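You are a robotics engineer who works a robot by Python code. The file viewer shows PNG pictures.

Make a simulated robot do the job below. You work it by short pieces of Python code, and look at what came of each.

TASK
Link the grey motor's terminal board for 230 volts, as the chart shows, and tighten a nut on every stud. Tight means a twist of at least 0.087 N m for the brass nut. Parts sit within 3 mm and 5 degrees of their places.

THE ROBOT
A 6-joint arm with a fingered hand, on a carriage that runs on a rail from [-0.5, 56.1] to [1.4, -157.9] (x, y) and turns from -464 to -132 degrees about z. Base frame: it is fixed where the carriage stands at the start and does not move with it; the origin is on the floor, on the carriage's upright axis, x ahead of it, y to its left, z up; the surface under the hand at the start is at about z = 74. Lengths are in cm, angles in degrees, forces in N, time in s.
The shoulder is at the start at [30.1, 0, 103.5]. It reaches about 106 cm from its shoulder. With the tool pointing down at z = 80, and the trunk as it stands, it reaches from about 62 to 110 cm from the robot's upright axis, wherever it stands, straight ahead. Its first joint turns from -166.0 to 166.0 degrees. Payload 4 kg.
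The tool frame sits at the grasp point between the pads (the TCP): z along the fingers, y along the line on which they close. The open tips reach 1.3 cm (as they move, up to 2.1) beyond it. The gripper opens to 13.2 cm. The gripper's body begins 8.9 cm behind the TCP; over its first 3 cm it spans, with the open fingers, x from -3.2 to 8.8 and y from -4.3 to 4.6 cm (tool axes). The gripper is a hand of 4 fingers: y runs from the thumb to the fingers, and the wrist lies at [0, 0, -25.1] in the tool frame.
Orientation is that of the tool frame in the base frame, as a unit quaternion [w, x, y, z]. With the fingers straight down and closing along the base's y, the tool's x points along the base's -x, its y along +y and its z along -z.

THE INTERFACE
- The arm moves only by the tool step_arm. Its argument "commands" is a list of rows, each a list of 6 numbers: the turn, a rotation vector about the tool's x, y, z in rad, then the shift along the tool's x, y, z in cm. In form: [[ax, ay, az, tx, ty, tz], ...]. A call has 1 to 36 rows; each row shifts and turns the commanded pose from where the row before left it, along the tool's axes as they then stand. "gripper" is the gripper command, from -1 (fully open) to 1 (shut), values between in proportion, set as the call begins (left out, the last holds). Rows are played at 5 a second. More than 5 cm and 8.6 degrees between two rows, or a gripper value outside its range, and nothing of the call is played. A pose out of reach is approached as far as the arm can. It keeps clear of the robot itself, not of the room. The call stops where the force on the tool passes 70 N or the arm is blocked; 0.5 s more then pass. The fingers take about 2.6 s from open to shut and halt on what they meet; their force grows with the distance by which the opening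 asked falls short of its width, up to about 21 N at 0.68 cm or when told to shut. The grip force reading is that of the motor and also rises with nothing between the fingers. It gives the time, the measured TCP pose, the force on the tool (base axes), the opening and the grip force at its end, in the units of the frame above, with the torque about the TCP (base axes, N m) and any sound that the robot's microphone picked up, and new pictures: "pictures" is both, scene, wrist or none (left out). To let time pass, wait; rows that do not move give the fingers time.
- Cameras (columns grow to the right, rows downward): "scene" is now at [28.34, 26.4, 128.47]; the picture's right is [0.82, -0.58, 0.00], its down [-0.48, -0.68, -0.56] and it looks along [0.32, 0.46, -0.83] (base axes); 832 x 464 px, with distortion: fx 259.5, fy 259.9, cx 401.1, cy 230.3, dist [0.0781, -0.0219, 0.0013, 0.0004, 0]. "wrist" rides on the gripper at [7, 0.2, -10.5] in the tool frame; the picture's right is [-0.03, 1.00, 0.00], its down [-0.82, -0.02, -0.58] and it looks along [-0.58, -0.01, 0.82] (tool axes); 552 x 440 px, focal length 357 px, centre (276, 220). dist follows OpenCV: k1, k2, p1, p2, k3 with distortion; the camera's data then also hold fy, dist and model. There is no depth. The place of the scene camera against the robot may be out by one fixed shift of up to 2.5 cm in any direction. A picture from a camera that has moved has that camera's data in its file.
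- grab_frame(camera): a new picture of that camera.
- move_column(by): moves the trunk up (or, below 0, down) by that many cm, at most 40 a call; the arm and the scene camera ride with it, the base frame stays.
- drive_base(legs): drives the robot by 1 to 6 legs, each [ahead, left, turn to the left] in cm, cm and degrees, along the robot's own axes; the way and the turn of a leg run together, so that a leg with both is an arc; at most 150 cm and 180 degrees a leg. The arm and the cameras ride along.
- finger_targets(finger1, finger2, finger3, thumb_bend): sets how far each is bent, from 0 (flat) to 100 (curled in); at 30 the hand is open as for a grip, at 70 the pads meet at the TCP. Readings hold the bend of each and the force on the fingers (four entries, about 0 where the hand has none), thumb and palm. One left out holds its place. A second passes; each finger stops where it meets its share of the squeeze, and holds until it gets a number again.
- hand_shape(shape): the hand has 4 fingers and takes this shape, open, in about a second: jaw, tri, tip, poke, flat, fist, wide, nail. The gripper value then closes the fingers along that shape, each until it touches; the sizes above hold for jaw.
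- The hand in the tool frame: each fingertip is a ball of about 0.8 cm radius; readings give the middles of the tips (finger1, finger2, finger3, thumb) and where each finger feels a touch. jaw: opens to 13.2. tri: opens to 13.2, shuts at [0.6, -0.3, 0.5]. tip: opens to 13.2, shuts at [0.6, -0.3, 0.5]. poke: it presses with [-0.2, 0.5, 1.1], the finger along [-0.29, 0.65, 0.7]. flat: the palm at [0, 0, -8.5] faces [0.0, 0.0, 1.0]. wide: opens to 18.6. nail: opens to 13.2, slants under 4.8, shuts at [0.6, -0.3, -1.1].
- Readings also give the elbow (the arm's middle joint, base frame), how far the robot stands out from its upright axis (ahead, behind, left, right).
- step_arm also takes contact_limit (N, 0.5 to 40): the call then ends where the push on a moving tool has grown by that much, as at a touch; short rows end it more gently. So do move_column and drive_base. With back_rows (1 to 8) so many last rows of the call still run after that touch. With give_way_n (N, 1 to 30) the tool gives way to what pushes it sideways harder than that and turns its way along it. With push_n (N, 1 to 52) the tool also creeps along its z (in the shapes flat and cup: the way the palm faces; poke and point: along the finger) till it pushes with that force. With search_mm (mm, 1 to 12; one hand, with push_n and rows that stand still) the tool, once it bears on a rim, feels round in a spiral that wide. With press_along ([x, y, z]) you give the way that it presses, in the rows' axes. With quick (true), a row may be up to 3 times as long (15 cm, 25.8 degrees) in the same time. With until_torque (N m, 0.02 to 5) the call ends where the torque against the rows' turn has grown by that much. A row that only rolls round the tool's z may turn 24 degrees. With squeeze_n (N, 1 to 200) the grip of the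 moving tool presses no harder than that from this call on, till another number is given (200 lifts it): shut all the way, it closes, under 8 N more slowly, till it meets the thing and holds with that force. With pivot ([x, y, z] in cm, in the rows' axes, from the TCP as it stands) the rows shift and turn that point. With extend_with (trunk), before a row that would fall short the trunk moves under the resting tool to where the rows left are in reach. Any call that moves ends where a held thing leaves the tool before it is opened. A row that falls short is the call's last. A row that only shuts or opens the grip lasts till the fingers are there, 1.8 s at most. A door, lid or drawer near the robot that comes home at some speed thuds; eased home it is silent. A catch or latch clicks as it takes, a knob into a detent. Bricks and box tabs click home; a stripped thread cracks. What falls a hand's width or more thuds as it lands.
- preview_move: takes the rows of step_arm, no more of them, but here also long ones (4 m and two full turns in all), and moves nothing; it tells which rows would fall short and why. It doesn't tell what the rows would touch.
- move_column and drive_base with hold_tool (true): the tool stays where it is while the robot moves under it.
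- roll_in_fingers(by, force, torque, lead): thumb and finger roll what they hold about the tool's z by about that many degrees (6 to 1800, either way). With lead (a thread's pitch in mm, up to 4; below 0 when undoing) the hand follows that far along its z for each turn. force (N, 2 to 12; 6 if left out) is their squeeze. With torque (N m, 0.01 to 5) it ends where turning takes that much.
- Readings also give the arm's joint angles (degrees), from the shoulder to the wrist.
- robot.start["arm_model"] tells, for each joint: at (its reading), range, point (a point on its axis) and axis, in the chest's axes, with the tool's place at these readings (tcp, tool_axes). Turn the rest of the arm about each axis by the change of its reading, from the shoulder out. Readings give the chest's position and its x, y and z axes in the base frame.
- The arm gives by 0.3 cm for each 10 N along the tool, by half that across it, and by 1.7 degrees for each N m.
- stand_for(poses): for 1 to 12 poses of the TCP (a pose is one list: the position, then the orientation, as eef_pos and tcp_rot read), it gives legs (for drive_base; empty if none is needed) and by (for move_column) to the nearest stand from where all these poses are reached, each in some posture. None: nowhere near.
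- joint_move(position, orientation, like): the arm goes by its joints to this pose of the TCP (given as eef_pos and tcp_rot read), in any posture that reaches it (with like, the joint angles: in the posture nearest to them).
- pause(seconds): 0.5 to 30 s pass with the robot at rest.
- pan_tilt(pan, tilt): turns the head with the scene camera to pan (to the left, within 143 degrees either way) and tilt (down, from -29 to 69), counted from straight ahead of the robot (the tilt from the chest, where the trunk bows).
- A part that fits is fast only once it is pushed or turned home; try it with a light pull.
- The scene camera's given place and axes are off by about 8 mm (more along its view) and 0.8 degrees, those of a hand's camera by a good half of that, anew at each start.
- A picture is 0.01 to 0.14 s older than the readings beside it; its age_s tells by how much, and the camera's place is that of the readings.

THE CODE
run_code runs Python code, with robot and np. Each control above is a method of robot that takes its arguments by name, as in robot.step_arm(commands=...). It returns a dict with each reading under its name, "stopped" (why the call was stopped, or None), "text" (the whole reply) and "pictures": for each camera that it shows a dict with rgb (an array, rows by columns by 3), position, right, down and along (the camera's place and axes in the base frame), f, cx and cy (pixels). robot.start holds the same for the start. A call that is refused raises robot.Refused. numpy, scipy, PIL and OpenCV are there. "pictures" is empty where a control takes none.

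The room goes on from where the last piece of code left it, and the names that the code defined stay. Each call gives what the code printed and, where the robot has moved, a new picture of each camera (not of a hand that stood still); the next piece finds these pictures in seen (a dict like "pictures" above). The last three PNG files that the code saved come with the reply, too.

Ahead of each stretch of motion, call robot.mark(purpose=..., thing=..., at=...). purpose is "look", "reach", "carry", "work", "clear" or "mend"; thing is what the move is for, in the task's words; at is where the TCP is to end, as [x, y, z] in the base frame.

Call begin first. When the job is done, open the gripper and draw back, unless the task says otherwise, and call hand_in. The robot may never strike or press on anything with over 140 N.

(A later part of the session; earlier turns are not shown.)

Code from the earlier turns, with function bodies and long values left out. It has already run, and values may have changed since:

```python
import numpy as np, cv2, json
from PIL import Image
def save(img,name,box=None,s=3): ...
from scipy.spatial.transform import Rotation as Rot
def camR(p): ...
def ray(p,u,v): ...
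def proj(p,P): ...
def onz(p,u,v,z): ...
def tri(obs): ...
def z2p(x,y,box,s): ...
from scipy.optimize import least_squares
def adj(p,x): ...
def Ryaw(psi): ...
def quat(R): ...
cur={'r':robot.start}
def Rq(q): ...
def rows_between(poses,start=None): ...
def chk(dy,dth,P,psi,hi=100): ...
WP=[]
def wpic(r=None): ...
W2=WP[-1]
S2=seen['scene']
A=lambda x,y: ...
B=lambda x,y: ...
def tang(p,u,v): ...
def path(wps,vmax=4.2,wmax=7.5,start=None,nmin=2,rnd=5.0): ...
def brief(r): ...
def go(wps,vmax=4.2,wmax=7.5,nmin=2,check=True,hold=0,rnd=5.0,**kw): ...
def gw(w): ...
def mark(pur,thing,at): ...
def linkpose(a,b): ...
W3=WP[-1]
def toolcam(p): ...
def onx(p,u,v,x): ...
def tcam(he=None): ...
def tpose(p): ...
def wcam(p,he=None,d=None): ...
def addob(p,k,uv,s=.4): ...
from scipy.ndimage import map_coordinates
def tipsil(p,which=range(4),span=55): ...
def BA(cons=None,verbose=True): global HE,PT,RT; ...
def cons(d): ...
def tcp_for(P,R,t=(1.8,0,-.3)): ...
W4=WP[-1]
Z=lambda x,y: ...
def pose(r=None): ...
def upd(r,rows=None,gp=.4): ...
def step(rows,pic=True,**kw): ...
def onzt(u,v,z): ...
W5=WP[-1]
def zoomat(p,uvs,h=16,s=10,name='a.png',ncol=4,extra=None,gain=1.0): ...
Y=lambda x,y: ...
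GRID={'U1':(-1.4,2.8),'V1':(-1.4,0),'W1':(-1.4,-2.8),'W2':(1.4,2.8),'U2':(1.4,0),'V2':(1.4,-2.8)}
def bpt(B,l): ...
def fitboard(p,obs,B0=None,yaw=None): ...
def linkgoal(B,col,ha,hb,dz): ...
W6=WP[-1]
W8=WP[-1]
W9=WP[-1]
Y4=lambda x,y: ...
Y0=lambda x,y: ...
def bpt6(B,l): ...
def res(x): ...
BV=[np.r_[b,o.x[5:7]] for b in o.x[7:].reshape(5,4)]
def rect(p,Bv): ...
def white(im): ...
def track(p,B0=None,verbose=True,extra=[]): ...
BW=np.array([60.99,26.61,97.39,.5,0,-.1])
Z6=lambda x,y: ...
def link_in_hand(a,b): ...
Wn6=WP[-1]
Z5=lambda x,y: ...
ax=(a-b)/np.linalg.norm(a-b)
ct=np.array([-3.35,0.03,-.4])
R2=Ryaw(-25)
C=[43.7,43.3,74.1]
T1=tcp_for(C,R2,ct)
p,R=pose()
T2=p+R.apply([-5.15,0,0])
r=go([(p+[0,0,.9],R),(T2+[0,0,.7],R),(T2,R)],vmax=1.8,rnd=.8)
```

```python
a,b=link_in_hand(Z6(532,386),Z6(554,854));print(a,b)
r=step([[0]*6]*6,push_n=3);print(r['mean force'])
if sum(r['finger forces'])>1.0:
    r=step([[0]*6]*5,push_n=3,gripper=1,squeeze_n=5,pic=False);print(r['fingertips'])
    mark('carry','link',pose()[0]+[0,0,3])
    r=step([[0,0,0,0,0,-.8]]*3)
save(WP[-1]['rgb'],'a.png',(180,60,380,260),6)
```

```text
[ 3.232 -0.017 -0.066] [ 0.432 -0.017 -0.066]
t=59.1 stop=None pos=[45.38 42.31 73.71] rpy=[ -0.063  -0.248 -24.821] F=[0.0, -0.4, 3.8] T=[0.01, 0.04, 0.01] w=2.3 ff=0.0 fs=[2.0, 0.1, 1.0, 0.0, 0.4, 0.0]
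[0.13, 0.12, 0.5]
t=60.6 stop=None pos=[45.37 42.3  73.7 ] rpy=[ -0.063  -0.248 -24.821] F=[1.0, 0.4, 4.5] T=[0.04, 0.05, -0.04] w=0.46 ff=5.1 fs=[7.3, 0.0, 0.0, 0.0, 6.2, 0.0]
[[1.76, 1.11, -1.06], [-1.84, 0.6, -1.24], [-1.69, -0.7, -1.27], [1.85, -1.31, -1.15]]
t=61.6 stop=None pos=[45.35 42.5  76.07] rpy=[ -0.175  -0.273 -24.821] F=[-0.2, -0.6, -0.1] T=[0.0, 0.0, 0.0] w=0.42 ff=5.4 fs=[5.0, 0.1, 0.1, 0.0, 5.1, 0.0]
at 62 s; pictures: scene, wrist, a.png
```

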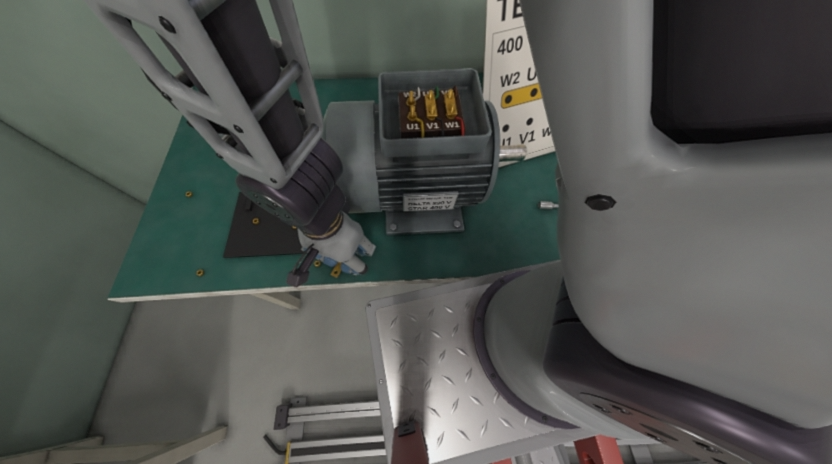

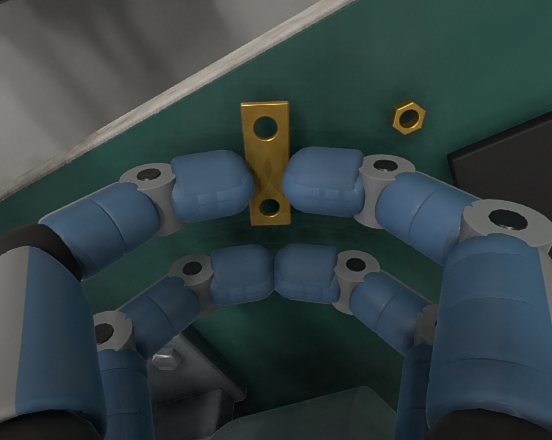

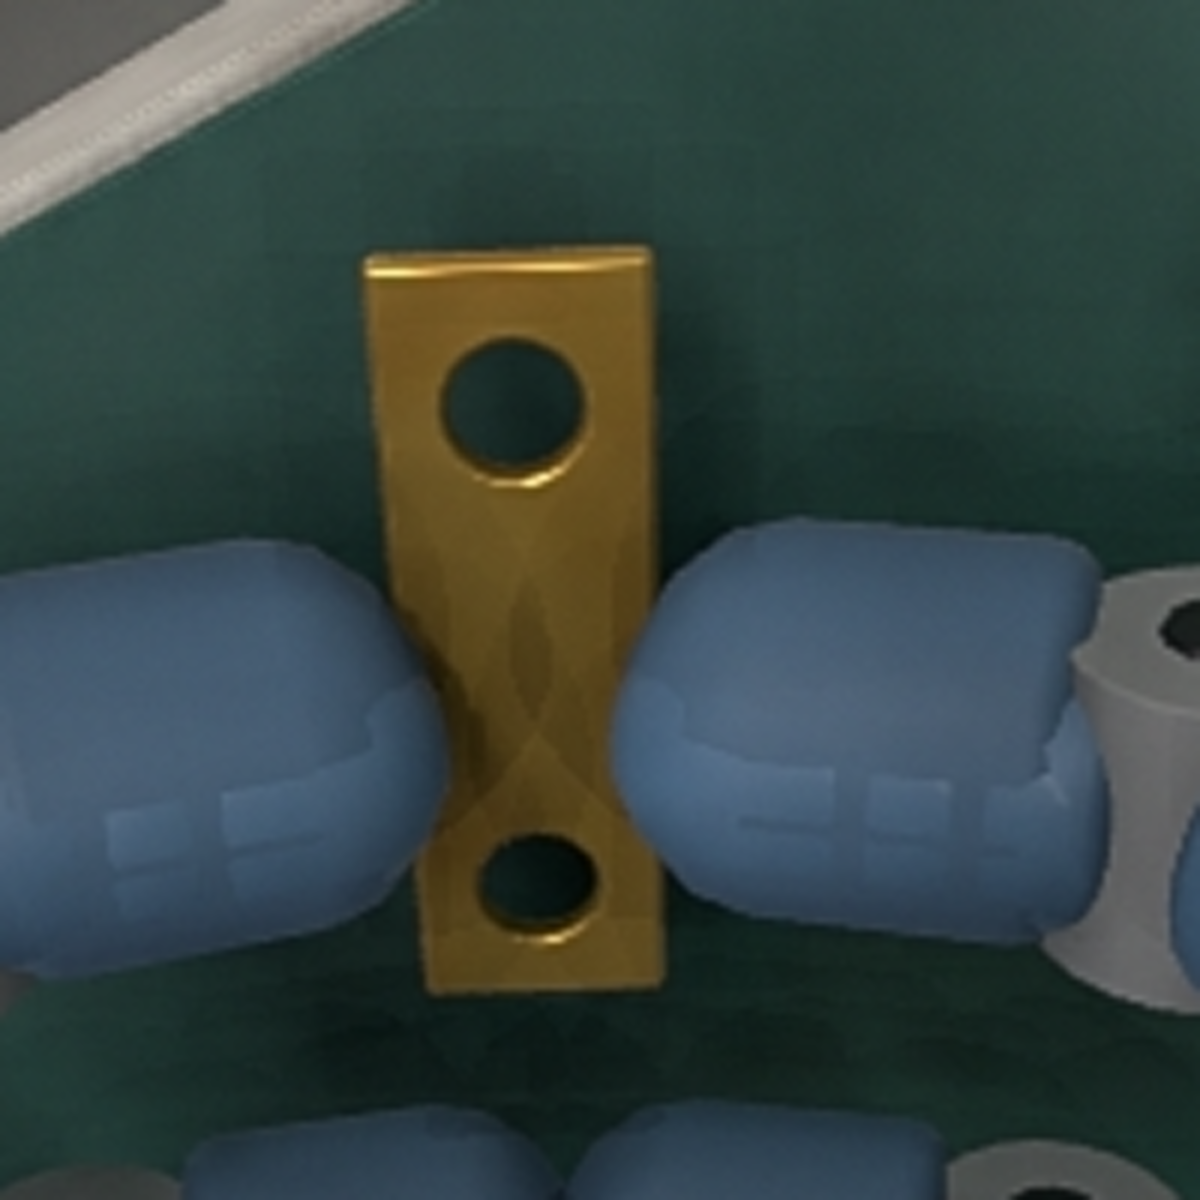

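```python
ha,hb=link_in_hand(Z6(515,411),Z6(540,887));print(ha,hb)
T,R=linkgoal(BW,('U1','W2'),ha,hb,.8);p0,R0=pose()
mark('carry','link',T-[0,0,1.8])
r=go([([p0[0],p0[1]+.5,96],Ryaw(-20)),([55,35,103.5],Ryaw(-6)),(T+[0,0,3.5],R),(T,R)],hold=2,vmax=4)
Bn=track(WP[-1]);save(WP[-1]['rgb'],'a.png',(180,60,380,260),6)
print(linkgoal(Bn,('U1','W2'),ha,hb,.8)[0]-pose()[0])
```

```text
[ 3.237 -0.094 -0.423] [ 0.437 -0.092 -0.423]
t=64.9 stop=None pos=[62.87 29.43 97.57] rpy=[ 0.344 -0.001  0.458] F=[-0.7, 0.3, -0.3] T=[0.01, 0.0, 0.03] w=0.42 ff=4.7 fs=[4.8, 0.1, 0.0, 0.1, 4.9, 0.1]
board [60.845 26.627 97.457  0.416 -0.046 -0.089] n 6 rms 0.03
[-0.168  0.05   0.146]
at 65 s; pictures: scene, wrist, a.png
```

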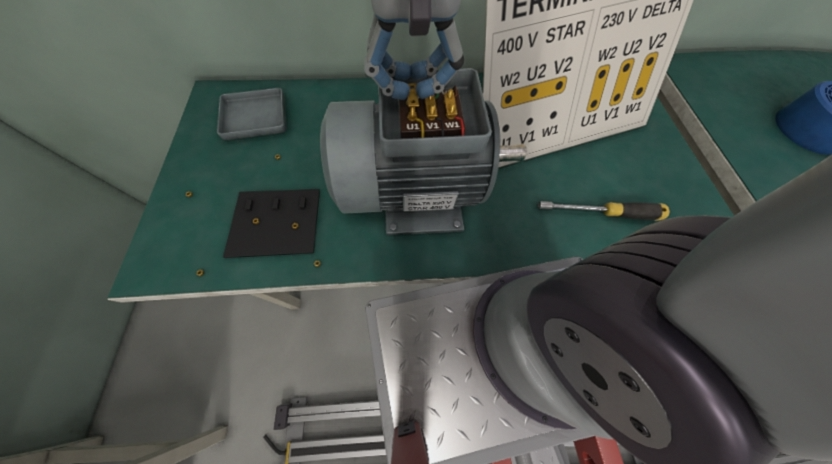

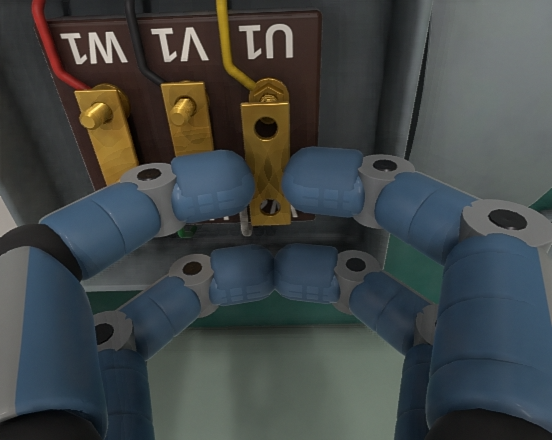

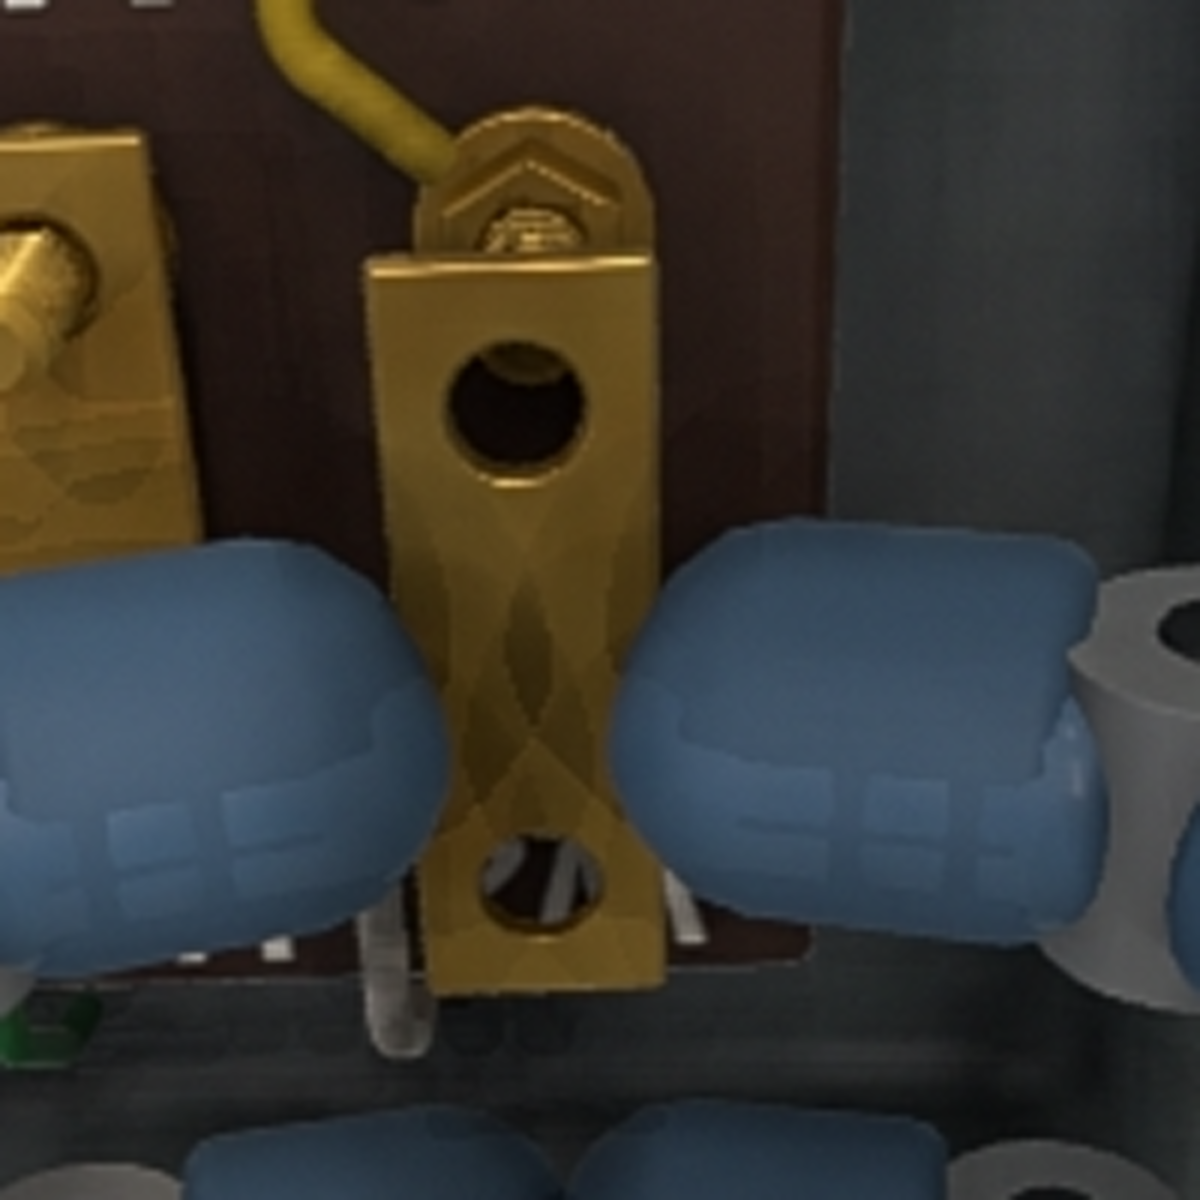

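```python
ha,hb=link_in_hand(Z6(517,413),Z6(542,888))
T,R=linkgoal(Bn,('U1','W2'),ha,hb,.35)
rows=rows_between([(T,R),(T,R)]+[(T-[0,0,d],R) for d in(.25,.5,.75,1.0,1.2,1.38)])+[[0]*6]
r=step(rows,contact_limit=3)
save(WP[-1]['rgb'],'a.png',(180,60,380,260),6);Bn2=track(WP[-1])
```

```text
t=66.9 stop=None pos=[62.77 29.47 95.9 ] rpy=[ 0.344 -0.001  0.458] F=[0.1, -0.3, 0.5] T=[-0.02, 0.02, -0.01] w=0.42 ff=4.8 fs=[5.3, 0.0, 0.1, 0.0, 5.2, 0.0]
board [60.887 26.551 97.347  0.348 -0.029 -0.082] n 7 rms 0.03
at 67 s; pictures: scene, wrist, a.png
```

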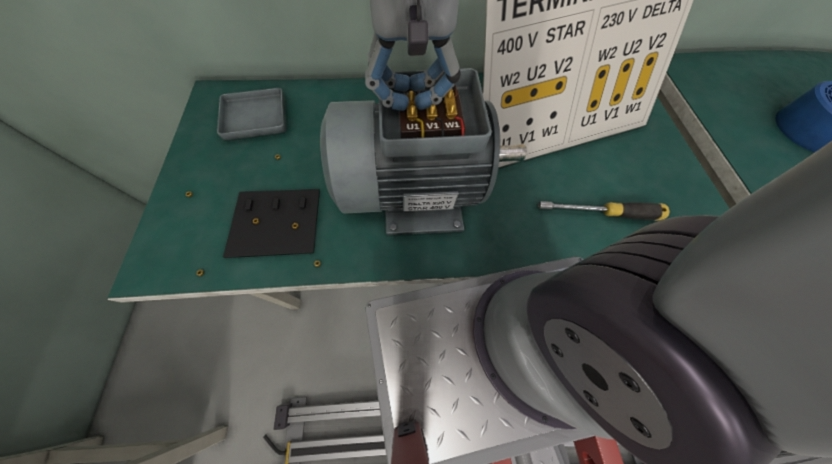

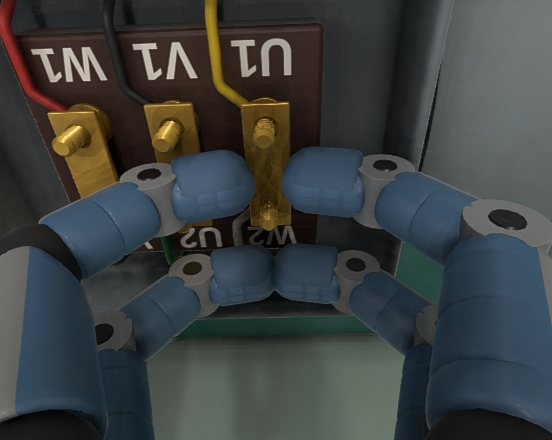

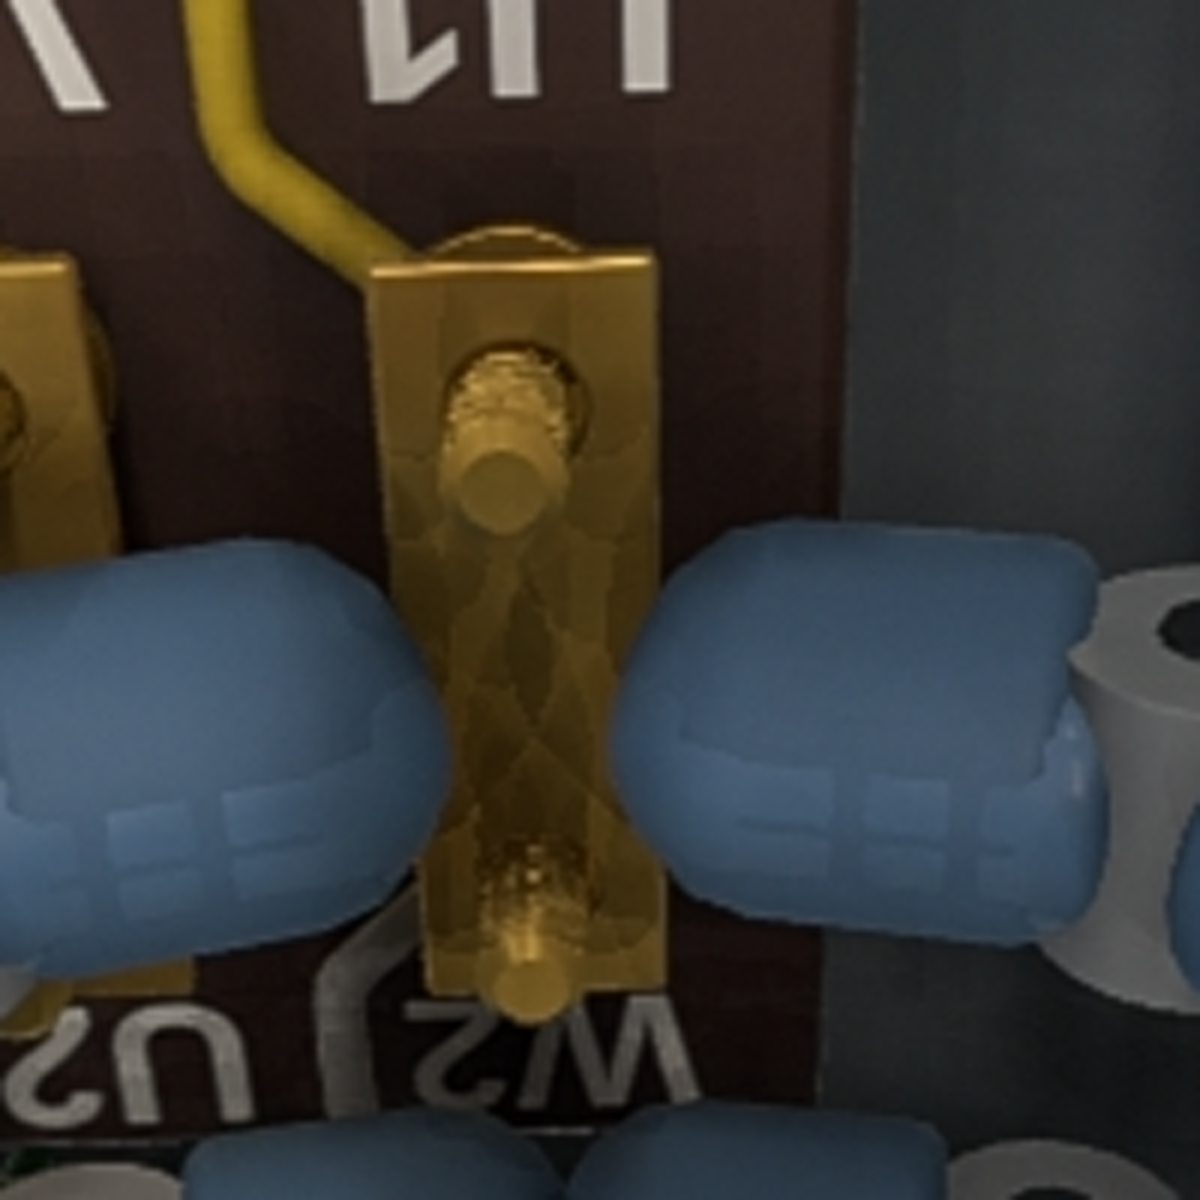

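```python
mark('clear','link',pose()[0]+[0,0,4])
r=step([[0]*6]*2,gripper=gw(1.8),pic=False)
r=go([(pose()[0]+[0,0,4.5],pose()[1])],vmax=2.5,gripper=gw(2.1));Wl3=WP[-1]
Bl3=track(Wl3)
save(Wl3['rgb'],'a.png',(80,10,360,220),5)
Image.fromarray(np.vstack([cv2.resize(w['rgb'][y:y+110,90:450],None,fx=3.5,fy=3.5,interpolation=cv2.INTER_CUBIC) for w,y in((W5,190),(W6,220),(W8,245))])).save('b.png')
```

```text
t=68.8 stop=None pos=[62.78 29.49 95.89] rpy=[0.23  0.114 0.344] F=[-0.4, 1.3, 2.1] T=[-0.08, 0.06, -0.03] w=1.79 ff=0.0 fs=[0.0, 0.0, 0.1, 0.0, 2.0, 0.0]
t=70.0 stop=None pos=[ 62.71  29.55 100.44] rpy=[ 0.344 -0.001  0.458] F=[0.0, -0.3, 0.3] T=[0.01, 0.02, 0.03] w=2.06 ff=0.0 fs=[0.0, 0.1, 0.0, 0.0, 0.1, 0.1]
board [60.888 26.616 97.43   0.359  0.063 -0.203] n 8 rms 0.05
at 70 s; pictures: scene, wrist, a.png, b.png
```

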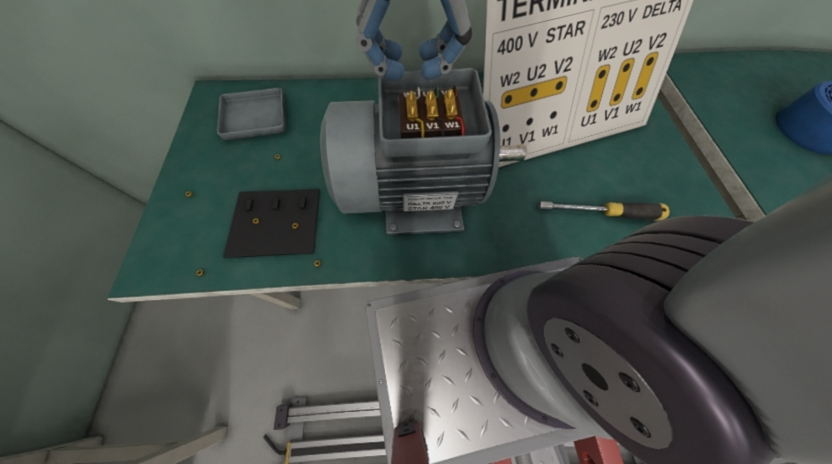

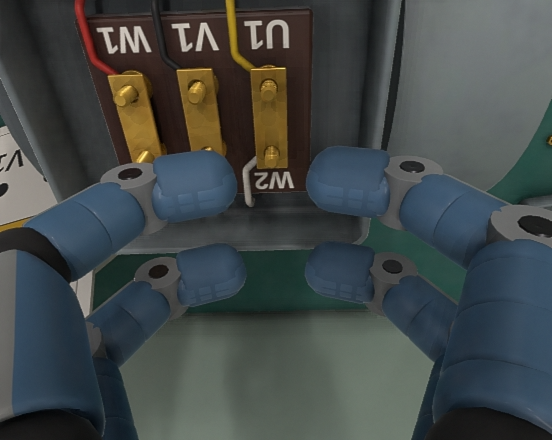

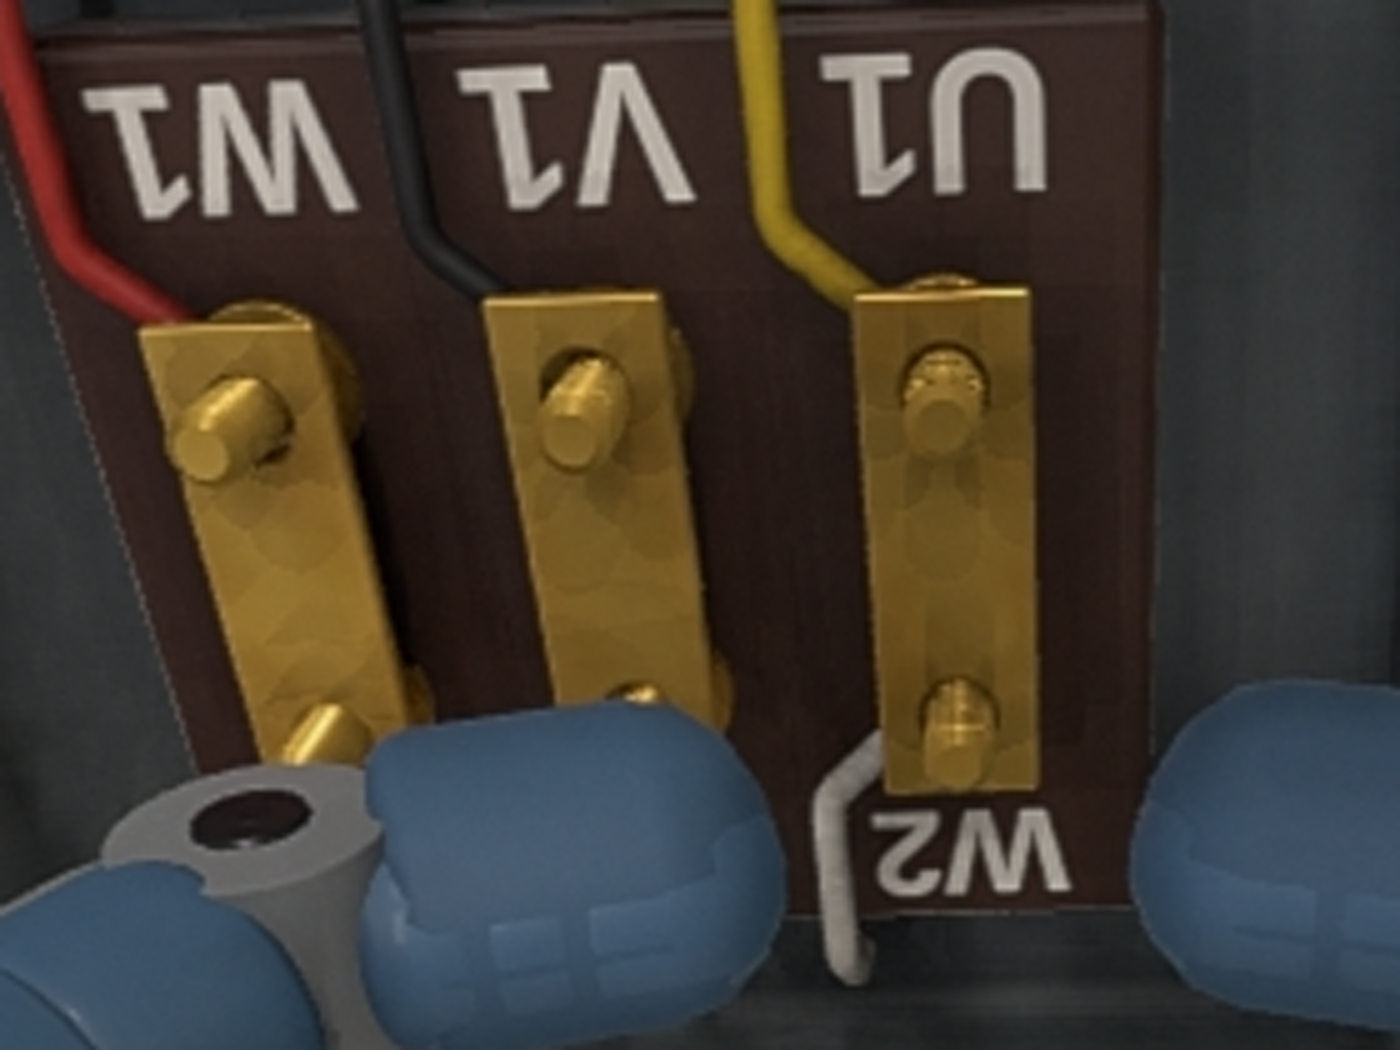

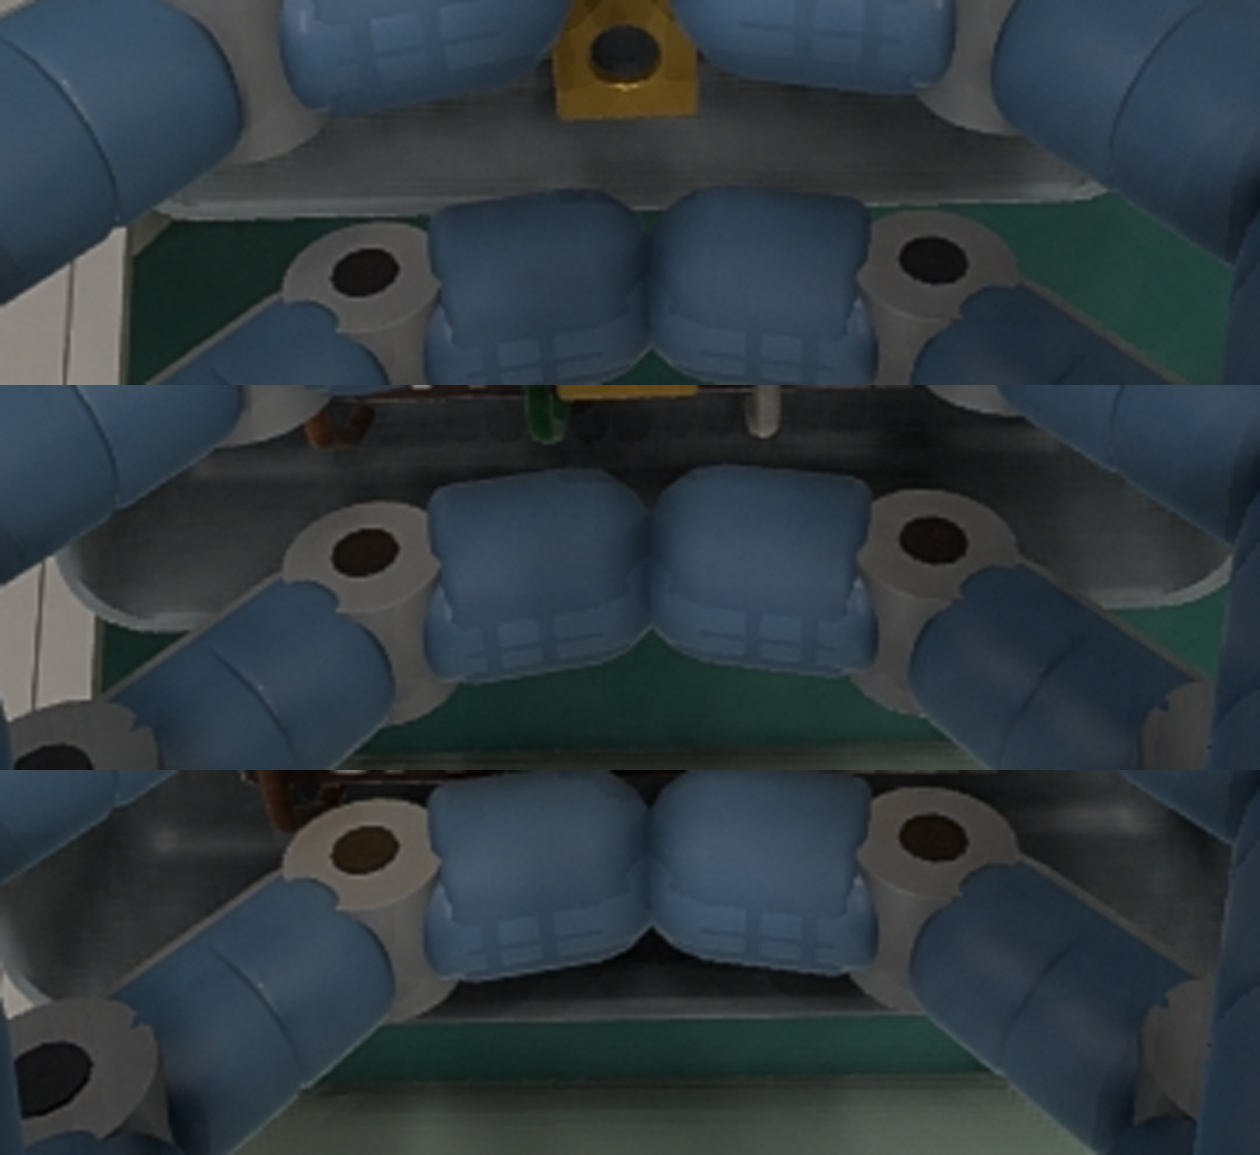

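```python
def bcam(p,Bv):
    c=wcam(p);Rb=Rot.from_euler('xyz',[Bv[4],Bv[5],Bv[3]],degrees=True).inv()
    q=dict(c);q['position']=Rb.apply(c['position']-Bv[:3])
    for k in('right','down','along'):q[k]=Rb.apply(c[k])
    return q
A_=[];b_=[]
for w,v in((W5,249.2),(W6,286),(W8,315.3),(Wl3,251.0)):
    n,cc=tang(bcam(w,track(w,verbose=False)),275,v);A_.append(n);b_.append(cc)
s=np.linalg.lstsq(np.array(A_),np.array(b_),rcond=None);print('rear rim outer edge x,z',s[0],np.array(A_)@s[0]-b_)
zr=s[0][1]
print('left rim',onz(bcam(Wl3,Bl3),384,100,zr),onz(bcam(Wl3,Bl3),394,100,zr))
print('front rim',onz(wcam(W2),*B(660,185),97.4+zr),onz(wcam(W2),*B(660,215),97.4+zr), onz(wcam(W2),*B(660,1060),97.4+zr))
ZZ=lambda x,y:z2p(x,y,(80,10),5)
c=bcam(Wl3,Bl3)
for z in(-.8,-.9,-1,-1.1,-1.2):
    print(z,[onz(c,*ZZ(*q),z)[:2] for q in[(855,297),(1030,293),(886,790),(1040,787)]])
c=bcam(W9,BV[4])
for z in(-.8,-.9,-1,-1.1,-1.2):
    print(z,[onz(c,*Y0(*q),z)[:2] for q in[(536,370),(726,363),(574,884),(738,880)]])
```

```text
rear rim outer edge x,z [ 6.941 -0.941] [-0.016 -0.032  0.017  0.031]
left rim [-0.773  7.448 -0.941] [-0.76   7.852 -0.941]
front rim [54.416 26.601 96.459] [54.802 26.604 96.459] [68.051 26.696 96.459]
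-0.8 [array([-2.153,  2.161]), array([-2.138,  3.496]), array([2.003, 2.134]), array([2.018, 3.513])]
-0.9 [array([-2.132,  2.154]), array([-2.117,  3.498]), array([2.053, 2.126]), array([2.067, 3.515])]
-1 [array([-2.112,  2.146]), array([-2.097,  3.5  ]), array([2.102, 2.119]), array([2.117, 3.517])]
-1.1 [array([-2.091,  2.139]), array([-2.076,  3.501]), array([2.152, 2.111]), array([2.167, 3.518])]
-1.2 [array([-2.07 ,  2.131]), array([-2.055,  3.503]), array([2.201, 2.103]), array([2.216, 3.52 ])]
-0.8 [array([-2.187, -0.693]), array([-2.196,  0.67 ]), array([ 1.966, -0.686]), array([1.967, 0.71 ])]
-0.9 [array([-2.165, -0.702]), array([-2.173,  0.672]), array([ 2.02 , -0.695]), array([2.02 , 0.711])]
-1 [array([-2.142, -0.711]), array([-2.151,  0.673]), array([ 2.073, -0.704]), array([2.073, 0.713])]
-1.1 [array([-2.12, -0.72]), array([-2.129,  0.675]), array([ 2.126, -0.712]), array([2.126, 0.715])]
-1.2 [array([-2.097, -0.728]), array([-2.106,  0.676]), array([ 2.179, -0.721]), array([2.179, 0.716])]
at 70 s; pictures: none, as the robot has not moved
```

```python
def fingerpts(yf=1.35,yr=(.65,1.35)):
    P=[]
    for x,ys in((1.8,[yf]),(-1.85,yr)):
        for y in ys:
            for s in(1,-1):
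                a=np.array([x,s*y,-1.1]);b=np.array([x,s*(y+2.0),-1.83]);c=np.array([x,s*(y*.7+4.0),-4.7])
                P+=[a+(b-a)*t for t in np.linspace(0,1,12)]+[b+(c-b)*t for t in np.linspace(0,1,10)]
    return np.array(P)
def clear(k,psi,depth=1.17,FP=fingerpts(),nuts=GRID):
    R=Ryaw(psi);P=R.apply(FP-[1.8,0,-.25])+[*GRID[k],-depth];m=9
    for j,g in GRID.items():
        if j==k:continue
        dh=np.hypot(P[:,0]-g[0],P[:,1]-g[1])
        m=min(m,(np.hypot(np.maximum(dh-.3,0),np.maximum(P[:,2],0))-.82).min())
        if j in nuts:m=min(m,(np.hypot(np.maximum(dh-.56,0),np.maximum(P[:,2]+.67,0))-.82).min())
    dr=np.minimum(np.abs(np.abs(P[:,0])-6.7),np.abs(np.abs(P[:,1])-7.6))
    return min(m,(np.hypot(np.maximum(dr-.2,0),np.maximum(P[:,2]+.94,0))-.82).min())
import matplotlib;matplotlib.use('Agg');import matplotlib.pyplot as plt
ps=np.arange(-240,104,2);fig,ax=plt.subplots(6,1,figsize=(13,11),sharex=True)
for a,k in zip(ax,GRID):
    a.plot(ps,[clear(k,p) for p in ps]);a.plot(ps,[clear(k,p,nuts=[]) for p in ps],':');a.axhline(0,c='r');a.set_ylabel(k);a.set_xticks(np.arange(-240,105,15));a.grid()
plt.tight_layout();plt.savefig('a.png',dpi=90)
```

```text
Traceback (most recent call last):
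  File "code44", line 19, in <module>
    import matplotlib;matplotlib.use('Agg');import matplotlib.pyplot as plt
    ^^^^^^^^^^^^^^^^^
ModuleNotFoundError: No module named 'matplotlib'
at 70 s; pictures: none, as the robot has not moved
```

```python
print('psi ',*[f'{k:>6}' for k in GRID])
for p in range(-240,104,5):print(f'{p:4d}',*[f'{clear(k,p):6.2f}' for k in GRID])
```

```text
psi      U1     V1     W1     W2     U2     V2
-240   0.13  -0.07  -0.07   0.11  -0.82  -0.82
-235   0.15  -0.11  -0.11  -0.11  -0.82  -0.82
-230   0.18  -0.26  -0.26  -0.26  -0.70  -0.70
-225   0.22  -0.31  -0.31  -0.31  -0.44  -0.44
-220   0.27  -0.26  -0.26  -0.26  -0.70  -0.70
-215   0.32  -0.11  -0.11  -0.11  -0.82  -0.82
-210   0.26   0.11   0.11  -0.07  -0.82  -0.82
-205   0.07   0.07   0.07  -0.16  -0.82  -0.82
-200  -0.15  -0.15  -0.15  -0.21  -0.82  -0.82
-195  -0.37  -0.37  -0.37  -0.37  -0.82  -0.82
-190  -0.57  -0.57  -0.57  -0.57  -0.71  -0.71
-185  -0.68  -0.68  -0.68  -0.68  -0.68  -0.68
-180  -0.72  -0.72  -0.72  -0.72  -0.72  -0.72
-175  -0.68  -0.68  -0.68  -0.68  -0.68  -0.68
-170  -0.57  -0.57  -0.57  -0.71  -0.71  -0.57
-165  -0.37  -0.37  -0.37  -0.82  -0.82  -0.37
-160  -0.15  -0.15  -0.15  -0.82  -0.82  -0.21
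-155   0.07   0.07   0.07  -0.82  -0.82  -0.16
-150   0.11   0.11   0.26  -0.82  -0.82  -0.07
-145  -0.11  -0.11   0.32  -0.82  -0.82  -0.11
-140  -0.26  -0.26   0.27  -0.70  -0.70  -0.26
-135  -0.31  -0.31   0.22  -0.44  -0.44  -0.31
-130  -0.26  -0.26   0.18  -0.70  -0.70  -0.26
-125  -0.11  -0.11   0.15  -0.82  -0.82  -0.11
-120  -0.07  -0.07   0.13  -0.82  -0.82   0.11
-115  -0.16  -0.16   0.07  -0.82  -0.82   0.07
-110  -0.21  -0.21  -0.15  -0.82  -0.82  -0.15
-105  -0.37  -0.37  -0.37  -0.82  -0.82  -0.37
-100  -0.57  -0.57  -0.57  -0.71  -0.71  -0.57
 -95  -0.68  -0.68  -0.68  -0.68  -0.68  -0.68
 -90  -0.72  -0.72  -0.72  -0.72  -0.72  -0.72
 -85  -0.68  -0.68  -0.68  -0.68  -0.68  -0.68
 -80  -0.71  -0.71  -0.57  -0.57  -0.57  -0.57
 -75  -0.82  -0.82  -0.37  -0.37  -0.37  -0.37
 -70  -0.82  -0.82  -0.15  -0.21  -0.21  -0.15
 -65  -0.82  -0.82   0.07  -0.16  -0.16   0.07
 -60  -0.82  -0.82   0.11  -0.07  -0.07   0.13
 -55  -0.82  -0.82  -0.11  -0.11  -0.11   0.15
 -50  -0.70  -0.70  -0.26  -0.26  -0.26   0.18
 -45  -0.44  -0.44  -0.31  -0.31  -0.31   0.22
 -40  -0.70  -0.70  -0.26  -0.26  -0.26   0.27
 -35  -0.82  -0.82  -0.11  -0.11  -0.11   0.32
 -30  -0.82  -0.82  -0.07   0.11   0.11   0.26
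 -25  -0.82  -0.82  -0.16   0.07   0.07   0.07
 -20  -0.82  -0.82  -0.21  -0.15  -0.15  -0.15
 -15  -0.82  -0.82  -0.37  -0.37  -0.37  -0.37
 -10  -0.71  -0.71  -0.57  -0.57  -0.57  -0.57
  -5  -0.68  -0.68  -0.68  -0.68  -0.68  -0.68
   0  -0.72  -0.72  -0.72  -0.72  -0.72  -0.72
   5  -0.68  -0.68  -0.68  -0.68  -0.68  -0.68
  10  -0.57  -0.71  -0.71  -0.57  -0.57  -0.57
  15  -0.37  -0.82  -0.82  -0.37  -0.37  -0.37
  20  -0.21  -0.82  -0.82  -0.15  -0.15  -0.15
  25  -0.16  -0.82  -0.82   0.07   0.07   0.07
  30  -0.07  -0.82  -0.82   0.26   0.11   0.11
  35  -0.11  -0.82  -0.82   0.32  -0.11  -0.11
  40  -0.26  -0.70  -0.70   0.27  -0.26  -0.26
  45  -0.31  -0.44  -0.44   0.22  -0.31  -0.31
  50  -0.26  -0.70  -0.70   0.18  -0.26  -0.26
  55  -0.11  -0.82  -0.82   0.15  -0.11  -0.11
  60   0.11  -0.82  -0.82   0.13  -0.07  -0.07
  65   0.07  -0.82  -0.82   0.07  -0.16  -0.16
  70  -0.15  -0.82  -0.82  -0.15  -0.21  -0.21
  75  -0.37  -0.82  -0.82  -0.37  -0.37  -0.37
  80  -0.57  -0.71  -0.71  -0.57  -0.57  -0.57
  85  -0.68  -0.68  -0.68  -0.68  -0.68  -0.68
  90  -0.72  -0.72  -0.72  -0.72  -0.72  -0.72
  95  -0.68  -0.68  -0.68  -0.68  -0.68  -0.68
 100  -0.57  -0.57  -0.57  -0.57  -0.71  -0.71
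at 70 s; pictures: none, as the robot has not moved
```

```python
def nutmodel(x,y,z,th,n=7):
    V=[np.array([np.cos(a),np.sin(a)])*.577 for a in np.radians(th+30+60*np.arange(7))];P=[];N=[]
    for i in range(6):
        nrm=(V[i]+V[i+1]);nrm/=np.linalg.norm(nrm)
        for t in np.linspace(.15,.85,n):P.append(V[i]+(V[i+1]-V[i])*t);N.append(nrm)
    for a in np.linspace(0,2*np.pi,30,endpoint=False):
        d=np.array([np.cos(a),np.sin(a)]);P.append(d*.32);N.append(-d)
    P=np.c_[np.array(P)+[x,y],np.full(len(P),z)];return P,np.c_[N,np.zeros(len(P))]
def fitnut(p,guess,c=None,rng=.5,show=None,ths=range(0,60,10)):
    from scipy.optimize import minimize
    c=c or wcam(p);im=p['rgb'].astype(np.float32);g=cv2.GaussianBlur(im[...,0]-im[...,2]*.8,(0,0),.7);z=guess[2]
    def sc(x):
        P,N=nutmodel(x[0],x[1],z,x[2]*100);a=proj(c,P-.04*N);b=proj(c,P+.04*N)
        d=map_coordinates(g,[a[:,1],a[:,0]],order=1)-map_coordinates(g,[b[:,1],b[:,0]],order=1)
        return -np.mean(np.tanh(d/25))
    cand=[(guess[0]+dx,guess[1]+dy,t/100) for dx in np.arange(-rng,rng+.01,.1) for dy in np.arange(-rng,rng+.01,.1) for t in list(ths)[::2]]
    cand.sort(key=sc)
    o=min([minimize(sc,x0,method='Nelder-Mead',options=dict(xatol=1e-3,fatol=1e-4,initial_simplex=np.array(x0)+np.r_[np.zeros((1,3)),np.diag([.05,.05,.1])])) for x0 in cand[:5]],key=lambda o:o.fun)
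    x=np.array([o.x[0],o.x[1],z]);th=(o.x[2]*100)%60
    if show: zoomat(p,proj(c,x),h=30,s=10,name=show,extra=proj(c,nutmodel(*x,th)[0]),gain=1.3)
    return x,th,-o.fun
NUT={}
ims=[]
for k,p,g in[('n6',WP[-5],(44.9,48,74.45)),('n6',Wn6,(44.9,48,74.45)),('n4',W3,(53.1,53.1,74.9)),('n3',W4,(54.8,61.2,74.9)),('n2',W3,(44.4,69.5,74.45))]:
    x,th,s=fitnut(p,g,show='t.png');NUT[k]=(x,th);print(k,x,round(th,1),round(s,2));ims.append(np.array(Image.open('t.png').resize((400,400))))
ims.append(ims[0]*0)
Image.fromarray(np.vstack([np.hstack(ims[:3]),np.hstack(ims[3:])])).save('a.png')
c=wcam(W2)
for q in[[(552,575),(578,580),(555,660),(530,655)],[(720,597),(748,602),(720,680),(695,675)],[(885,620),(912,625),(880,700),(855,697)]]:
    print([onz(c,*A(*u),75.2)[:2] for u in q])
print(onz(wcam(W3),260,206,75.2),onz(wcam(W4),*Z(360,1160),75.2),onz(wcam(W4),*Z(440,977),75.2),onz(wcam(W4),*Z(430,925),74.4))
S2c=adj(S2,np.r_[0,0,0,0,0,0]);SZ=lambda x,y:z2p(x,y,(170,60),4)
sn={'n1':SZ(74,537),'n2':SZ(120,850),'n3':SZ(342,641),'n4':SZ(500,662),'n5':SZ(429,386),'n6':SZ(588,813)}
kn={'n2':NUT['n2'][0],'n3':NUT['n3'][0],'n4':NUT['n4'][0],'n6':NUT['n6'][0],'n5':np.array([71.5,59.3,74.45])}
o=least_squares(lambda x:np.r_[np.concatenate([proj(adj(S2,x),kn[k])[0]-sn[k] for k in kn])/.5,x[:3]/2,x[3:]/.015],np.zeros(6));S2c=adj(S2,o.x)
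for k in sn:print(k,onz(S2c,*sn[k],74.45 if k not in('n3','n4') else 74.9))
```

```text
n6 [45.021 47.94  74.45 ] 59.5 0.85
n6 [44.924 47.929 74.45 ] 1.7 0.96
n4 [53.197 53.144 74.9  ] 47.3 0.88
n3 [54.878 61.265 74.9  ] 38.1 0.58
n2 [44.422 69.518 74.45 ] 35.4 0.95
[array([57.183, 51.874]), array([57.221, 52.734]), array([59.862, 52.821]), array([59.814, 51.969])]
[array([57.113, 57.364]), array([57.143, 58.302]), array([59.758, 58.353]), array([59.709, 57.487])]
[array([57.087, 62.85 ]), array([57.121, 63.772]), array([59.675, 63.795]), array([59.692, 62.942])]
[59.504 63.211 75.2  ] [59.749 62.879 75.2  ] [57.353 62.817 75.2  ] [57.523 62.766 74.4  ]
n1 [61.912 76.352 74.45 ]
n2 [44.384 69.545 74.45 ]
n3 [54.788 61.183 74.9  ]
n4 [53.208 53.065 74.9  ]
n5 [71.583 59.331 74.45 ]
n6 [44.983 48.015 74.45 ]
at 70 s; pictures: t.png, a.png
```

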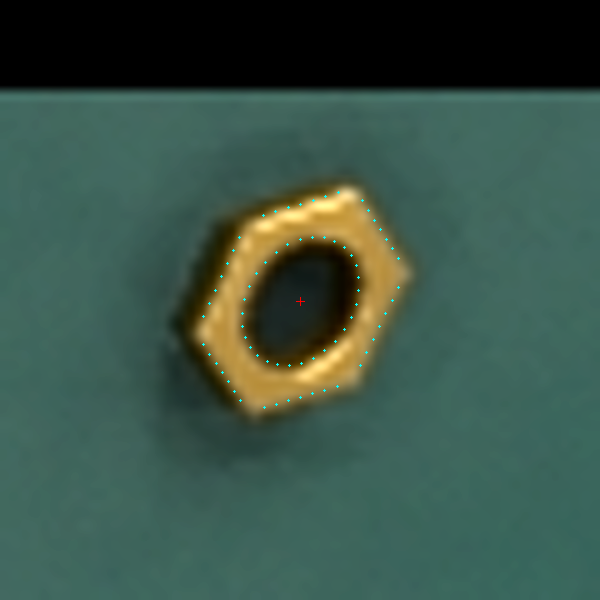

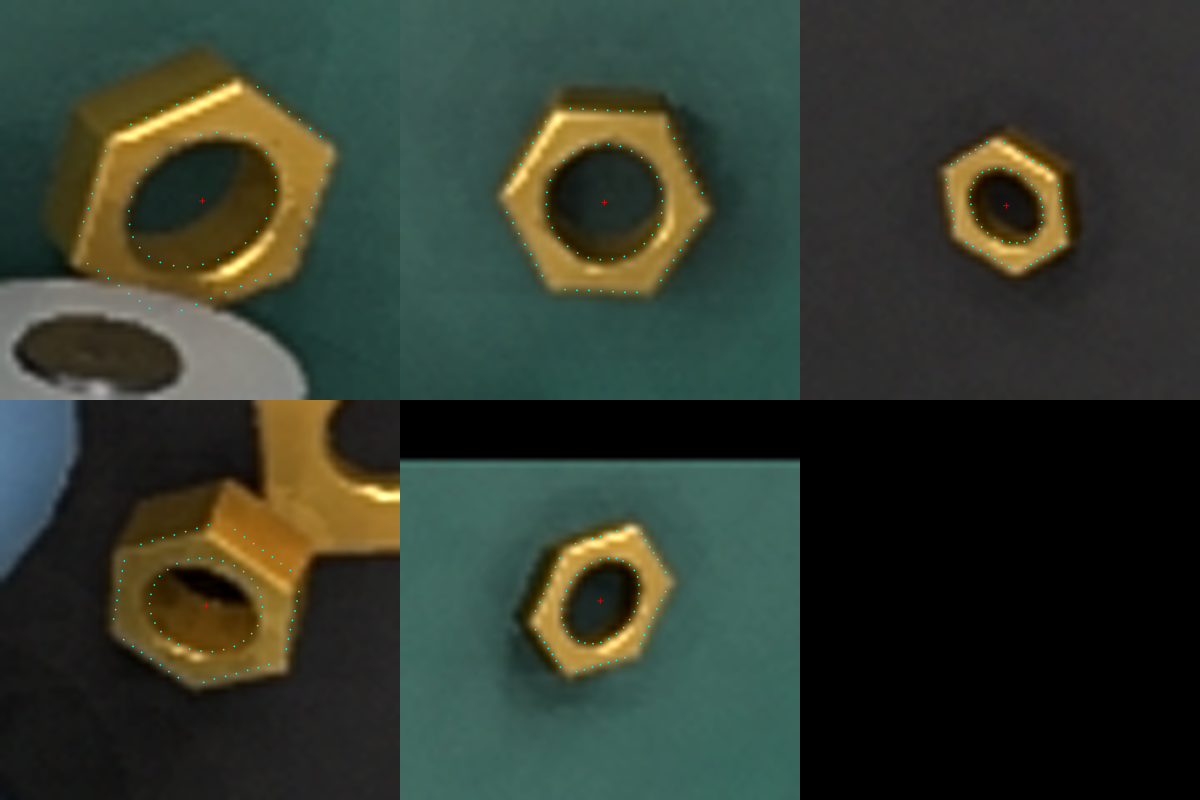

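```python
def nutpsi(th,near): return near+((th+30-near+30)%60-30)
x,th=NUT['n2'];psi=nutpsi(th,5);R=Ryaw(psi)
T=tcp_for(x+[0,0,1.5],R,(1.8,-.05,-.3))
mark('reach','nut',T-[0,0,2.1])
r=go([([58,42,102.5],Ryaw(2)),([T[0]+1.5,T[1]-4,90],R),(T+[0,0,4],R),(T,R)],hold=2)
x,th,s=fitnut(WP[-1],x,show='a.png');print(x,th,s,pose()[1].inv().apply(x-pose()[0]))
```

```text
t=73.9 stop=None pos=[46.3  69.63 75.56] rpy=[-0.104  0.234  5.158] F=[-0.3, 0.5, -0.6] T=[0.0, 0.01, -0.01] w=2.06 ff=0.0 fs=[0.1, 0.1, 0.1, 0.1, 0.0, 0.0]
[44.359 69.332 74.45 ] 36.97890641197493 0.935969352722168 [ 1.911 -0.184  1.166]
at 74 s; pictures: scene, wrist, a.png
```

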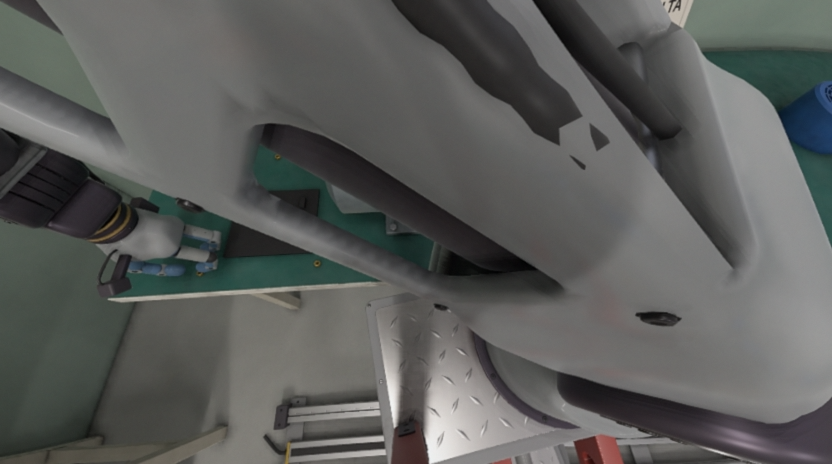

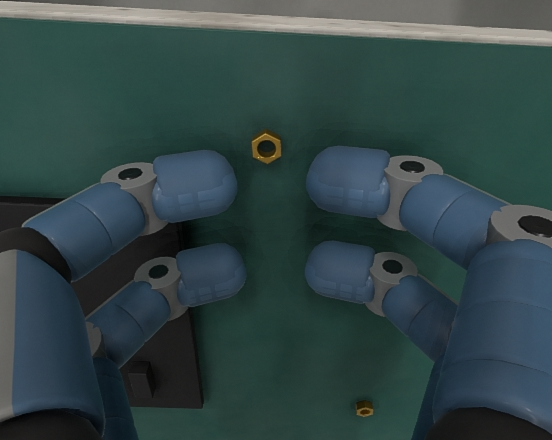

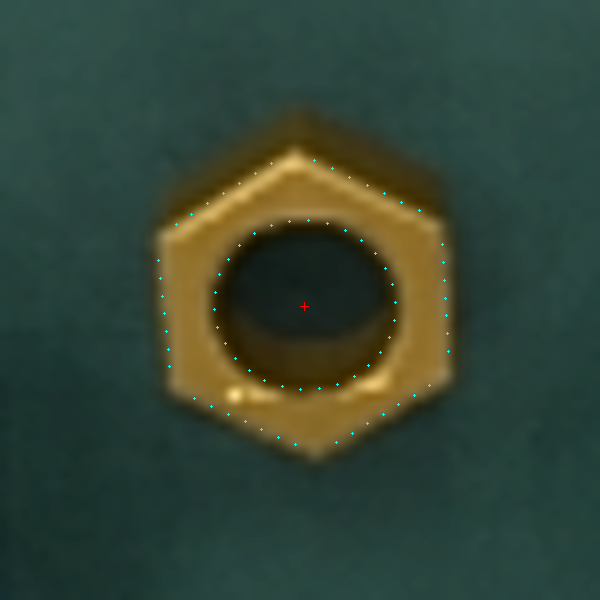

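```python
def pick(x,th,zc,psi0=None):
    psi=nutpsi(th,psi0);R=Ryaw(psi)
    T=tcp_for(x,R,(1.8,-.07,0));T[2]=zc+.2
    go([(T,R)],vmax=1.3,pic=False)
    r=step([[0]*6]*5,push_n=3)
    if sum(r['finger forces'])<1.0: r=step([[0]*6]*3,push_n=3)
    if sum(r['finger forces'])<1.0: print('no touch');return
    cur['Wtouch']=WP[-1]
    r=step([[0]*6]*5,push_n=3,gripper=1,squeeze_n=5);print(r['fingertips'],r.get('touch'));cur['Wshut']=WP[-1]
    mark('carry','nut',pose()[0]+[0,0,2.4])
    r=step([[0,0,0,0,0,-.8]]*3);print(r['fingertips'],r.get('touch'))
    Image.fromarray(np.hstack([cv2.resize(w['rgb'][125:225,220:320],None,fx=5,fy=5,interpolation=cv2.INTER_CUBIC) for w in(cur['Wtouch'],cur['Wshut'],WP[-1])])).save('a.png')
Wn2=WP[-1]
pick(x,th,73.7,5)
```

```text
t=74.9 stop=None pos=[46.19 69.57 73.77] rpy=[-0.101  0.236  6.766] F=[-0.1, -0.3, 0.0] T=[0.0, 0.0, -0.04] w=2.06 ff=0.0 fs=[0.0, 0.0, 0.0, 0.1, 0.0, 0.0]
t=76.1 stop=None pos=[46.15 69.6  73.77] rpy=[-0.215  0.242  6.766] F=[-0.2, -0.4, 2.4] T=[-0.03, -0.06, -0.02] w=2.13 ff=0.0 fs=[0.0, 0.7, 2.1, 0.0, 0.0, 0.0]
t=77.8 stop=None pos=[46.14 69.61 73.73] rpy=[-0.094  0.35   6.652] F=[0.2, 0.0, 2.1] T=[-0.04, 0.0, -0.01] w=0.36 ff=4.8 fs=[4.5, 0.1, 0.0, 0.1, 4.5, 0.0]
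[[1.84, 1.01, -1.03], [-1.8, 0.58, -1.2], [-1.77, -0.78, -1.17], [1.89, -1.04, -1.14]] [[1.98, 0.4, -0.72], None, None, [1.79, -0.58, -0.83]]
t=78.9 stop=None pos=[46.21 69.61 75.99] rpy=[-0.101  0.236  6.766] F=[0.7, 0.1, -0.7] T=[0.01, 0.0, -0.01] w=0.26 ff=4.3 fs=[3.7, 0.0, 0.0, 0.0, 3.8, 0.0]
[[1.85, 0.87, -1.03], [-1.8, 0.58, -1.2], [-1.77, -0.78, -1.17], [1.89, -1.04, -1.14]] [[1.91, 0.4, -0.43], None, None, [1.99, -0.56, -0.47]]
at 79 s; pictures: scene, wrist, a.png
```

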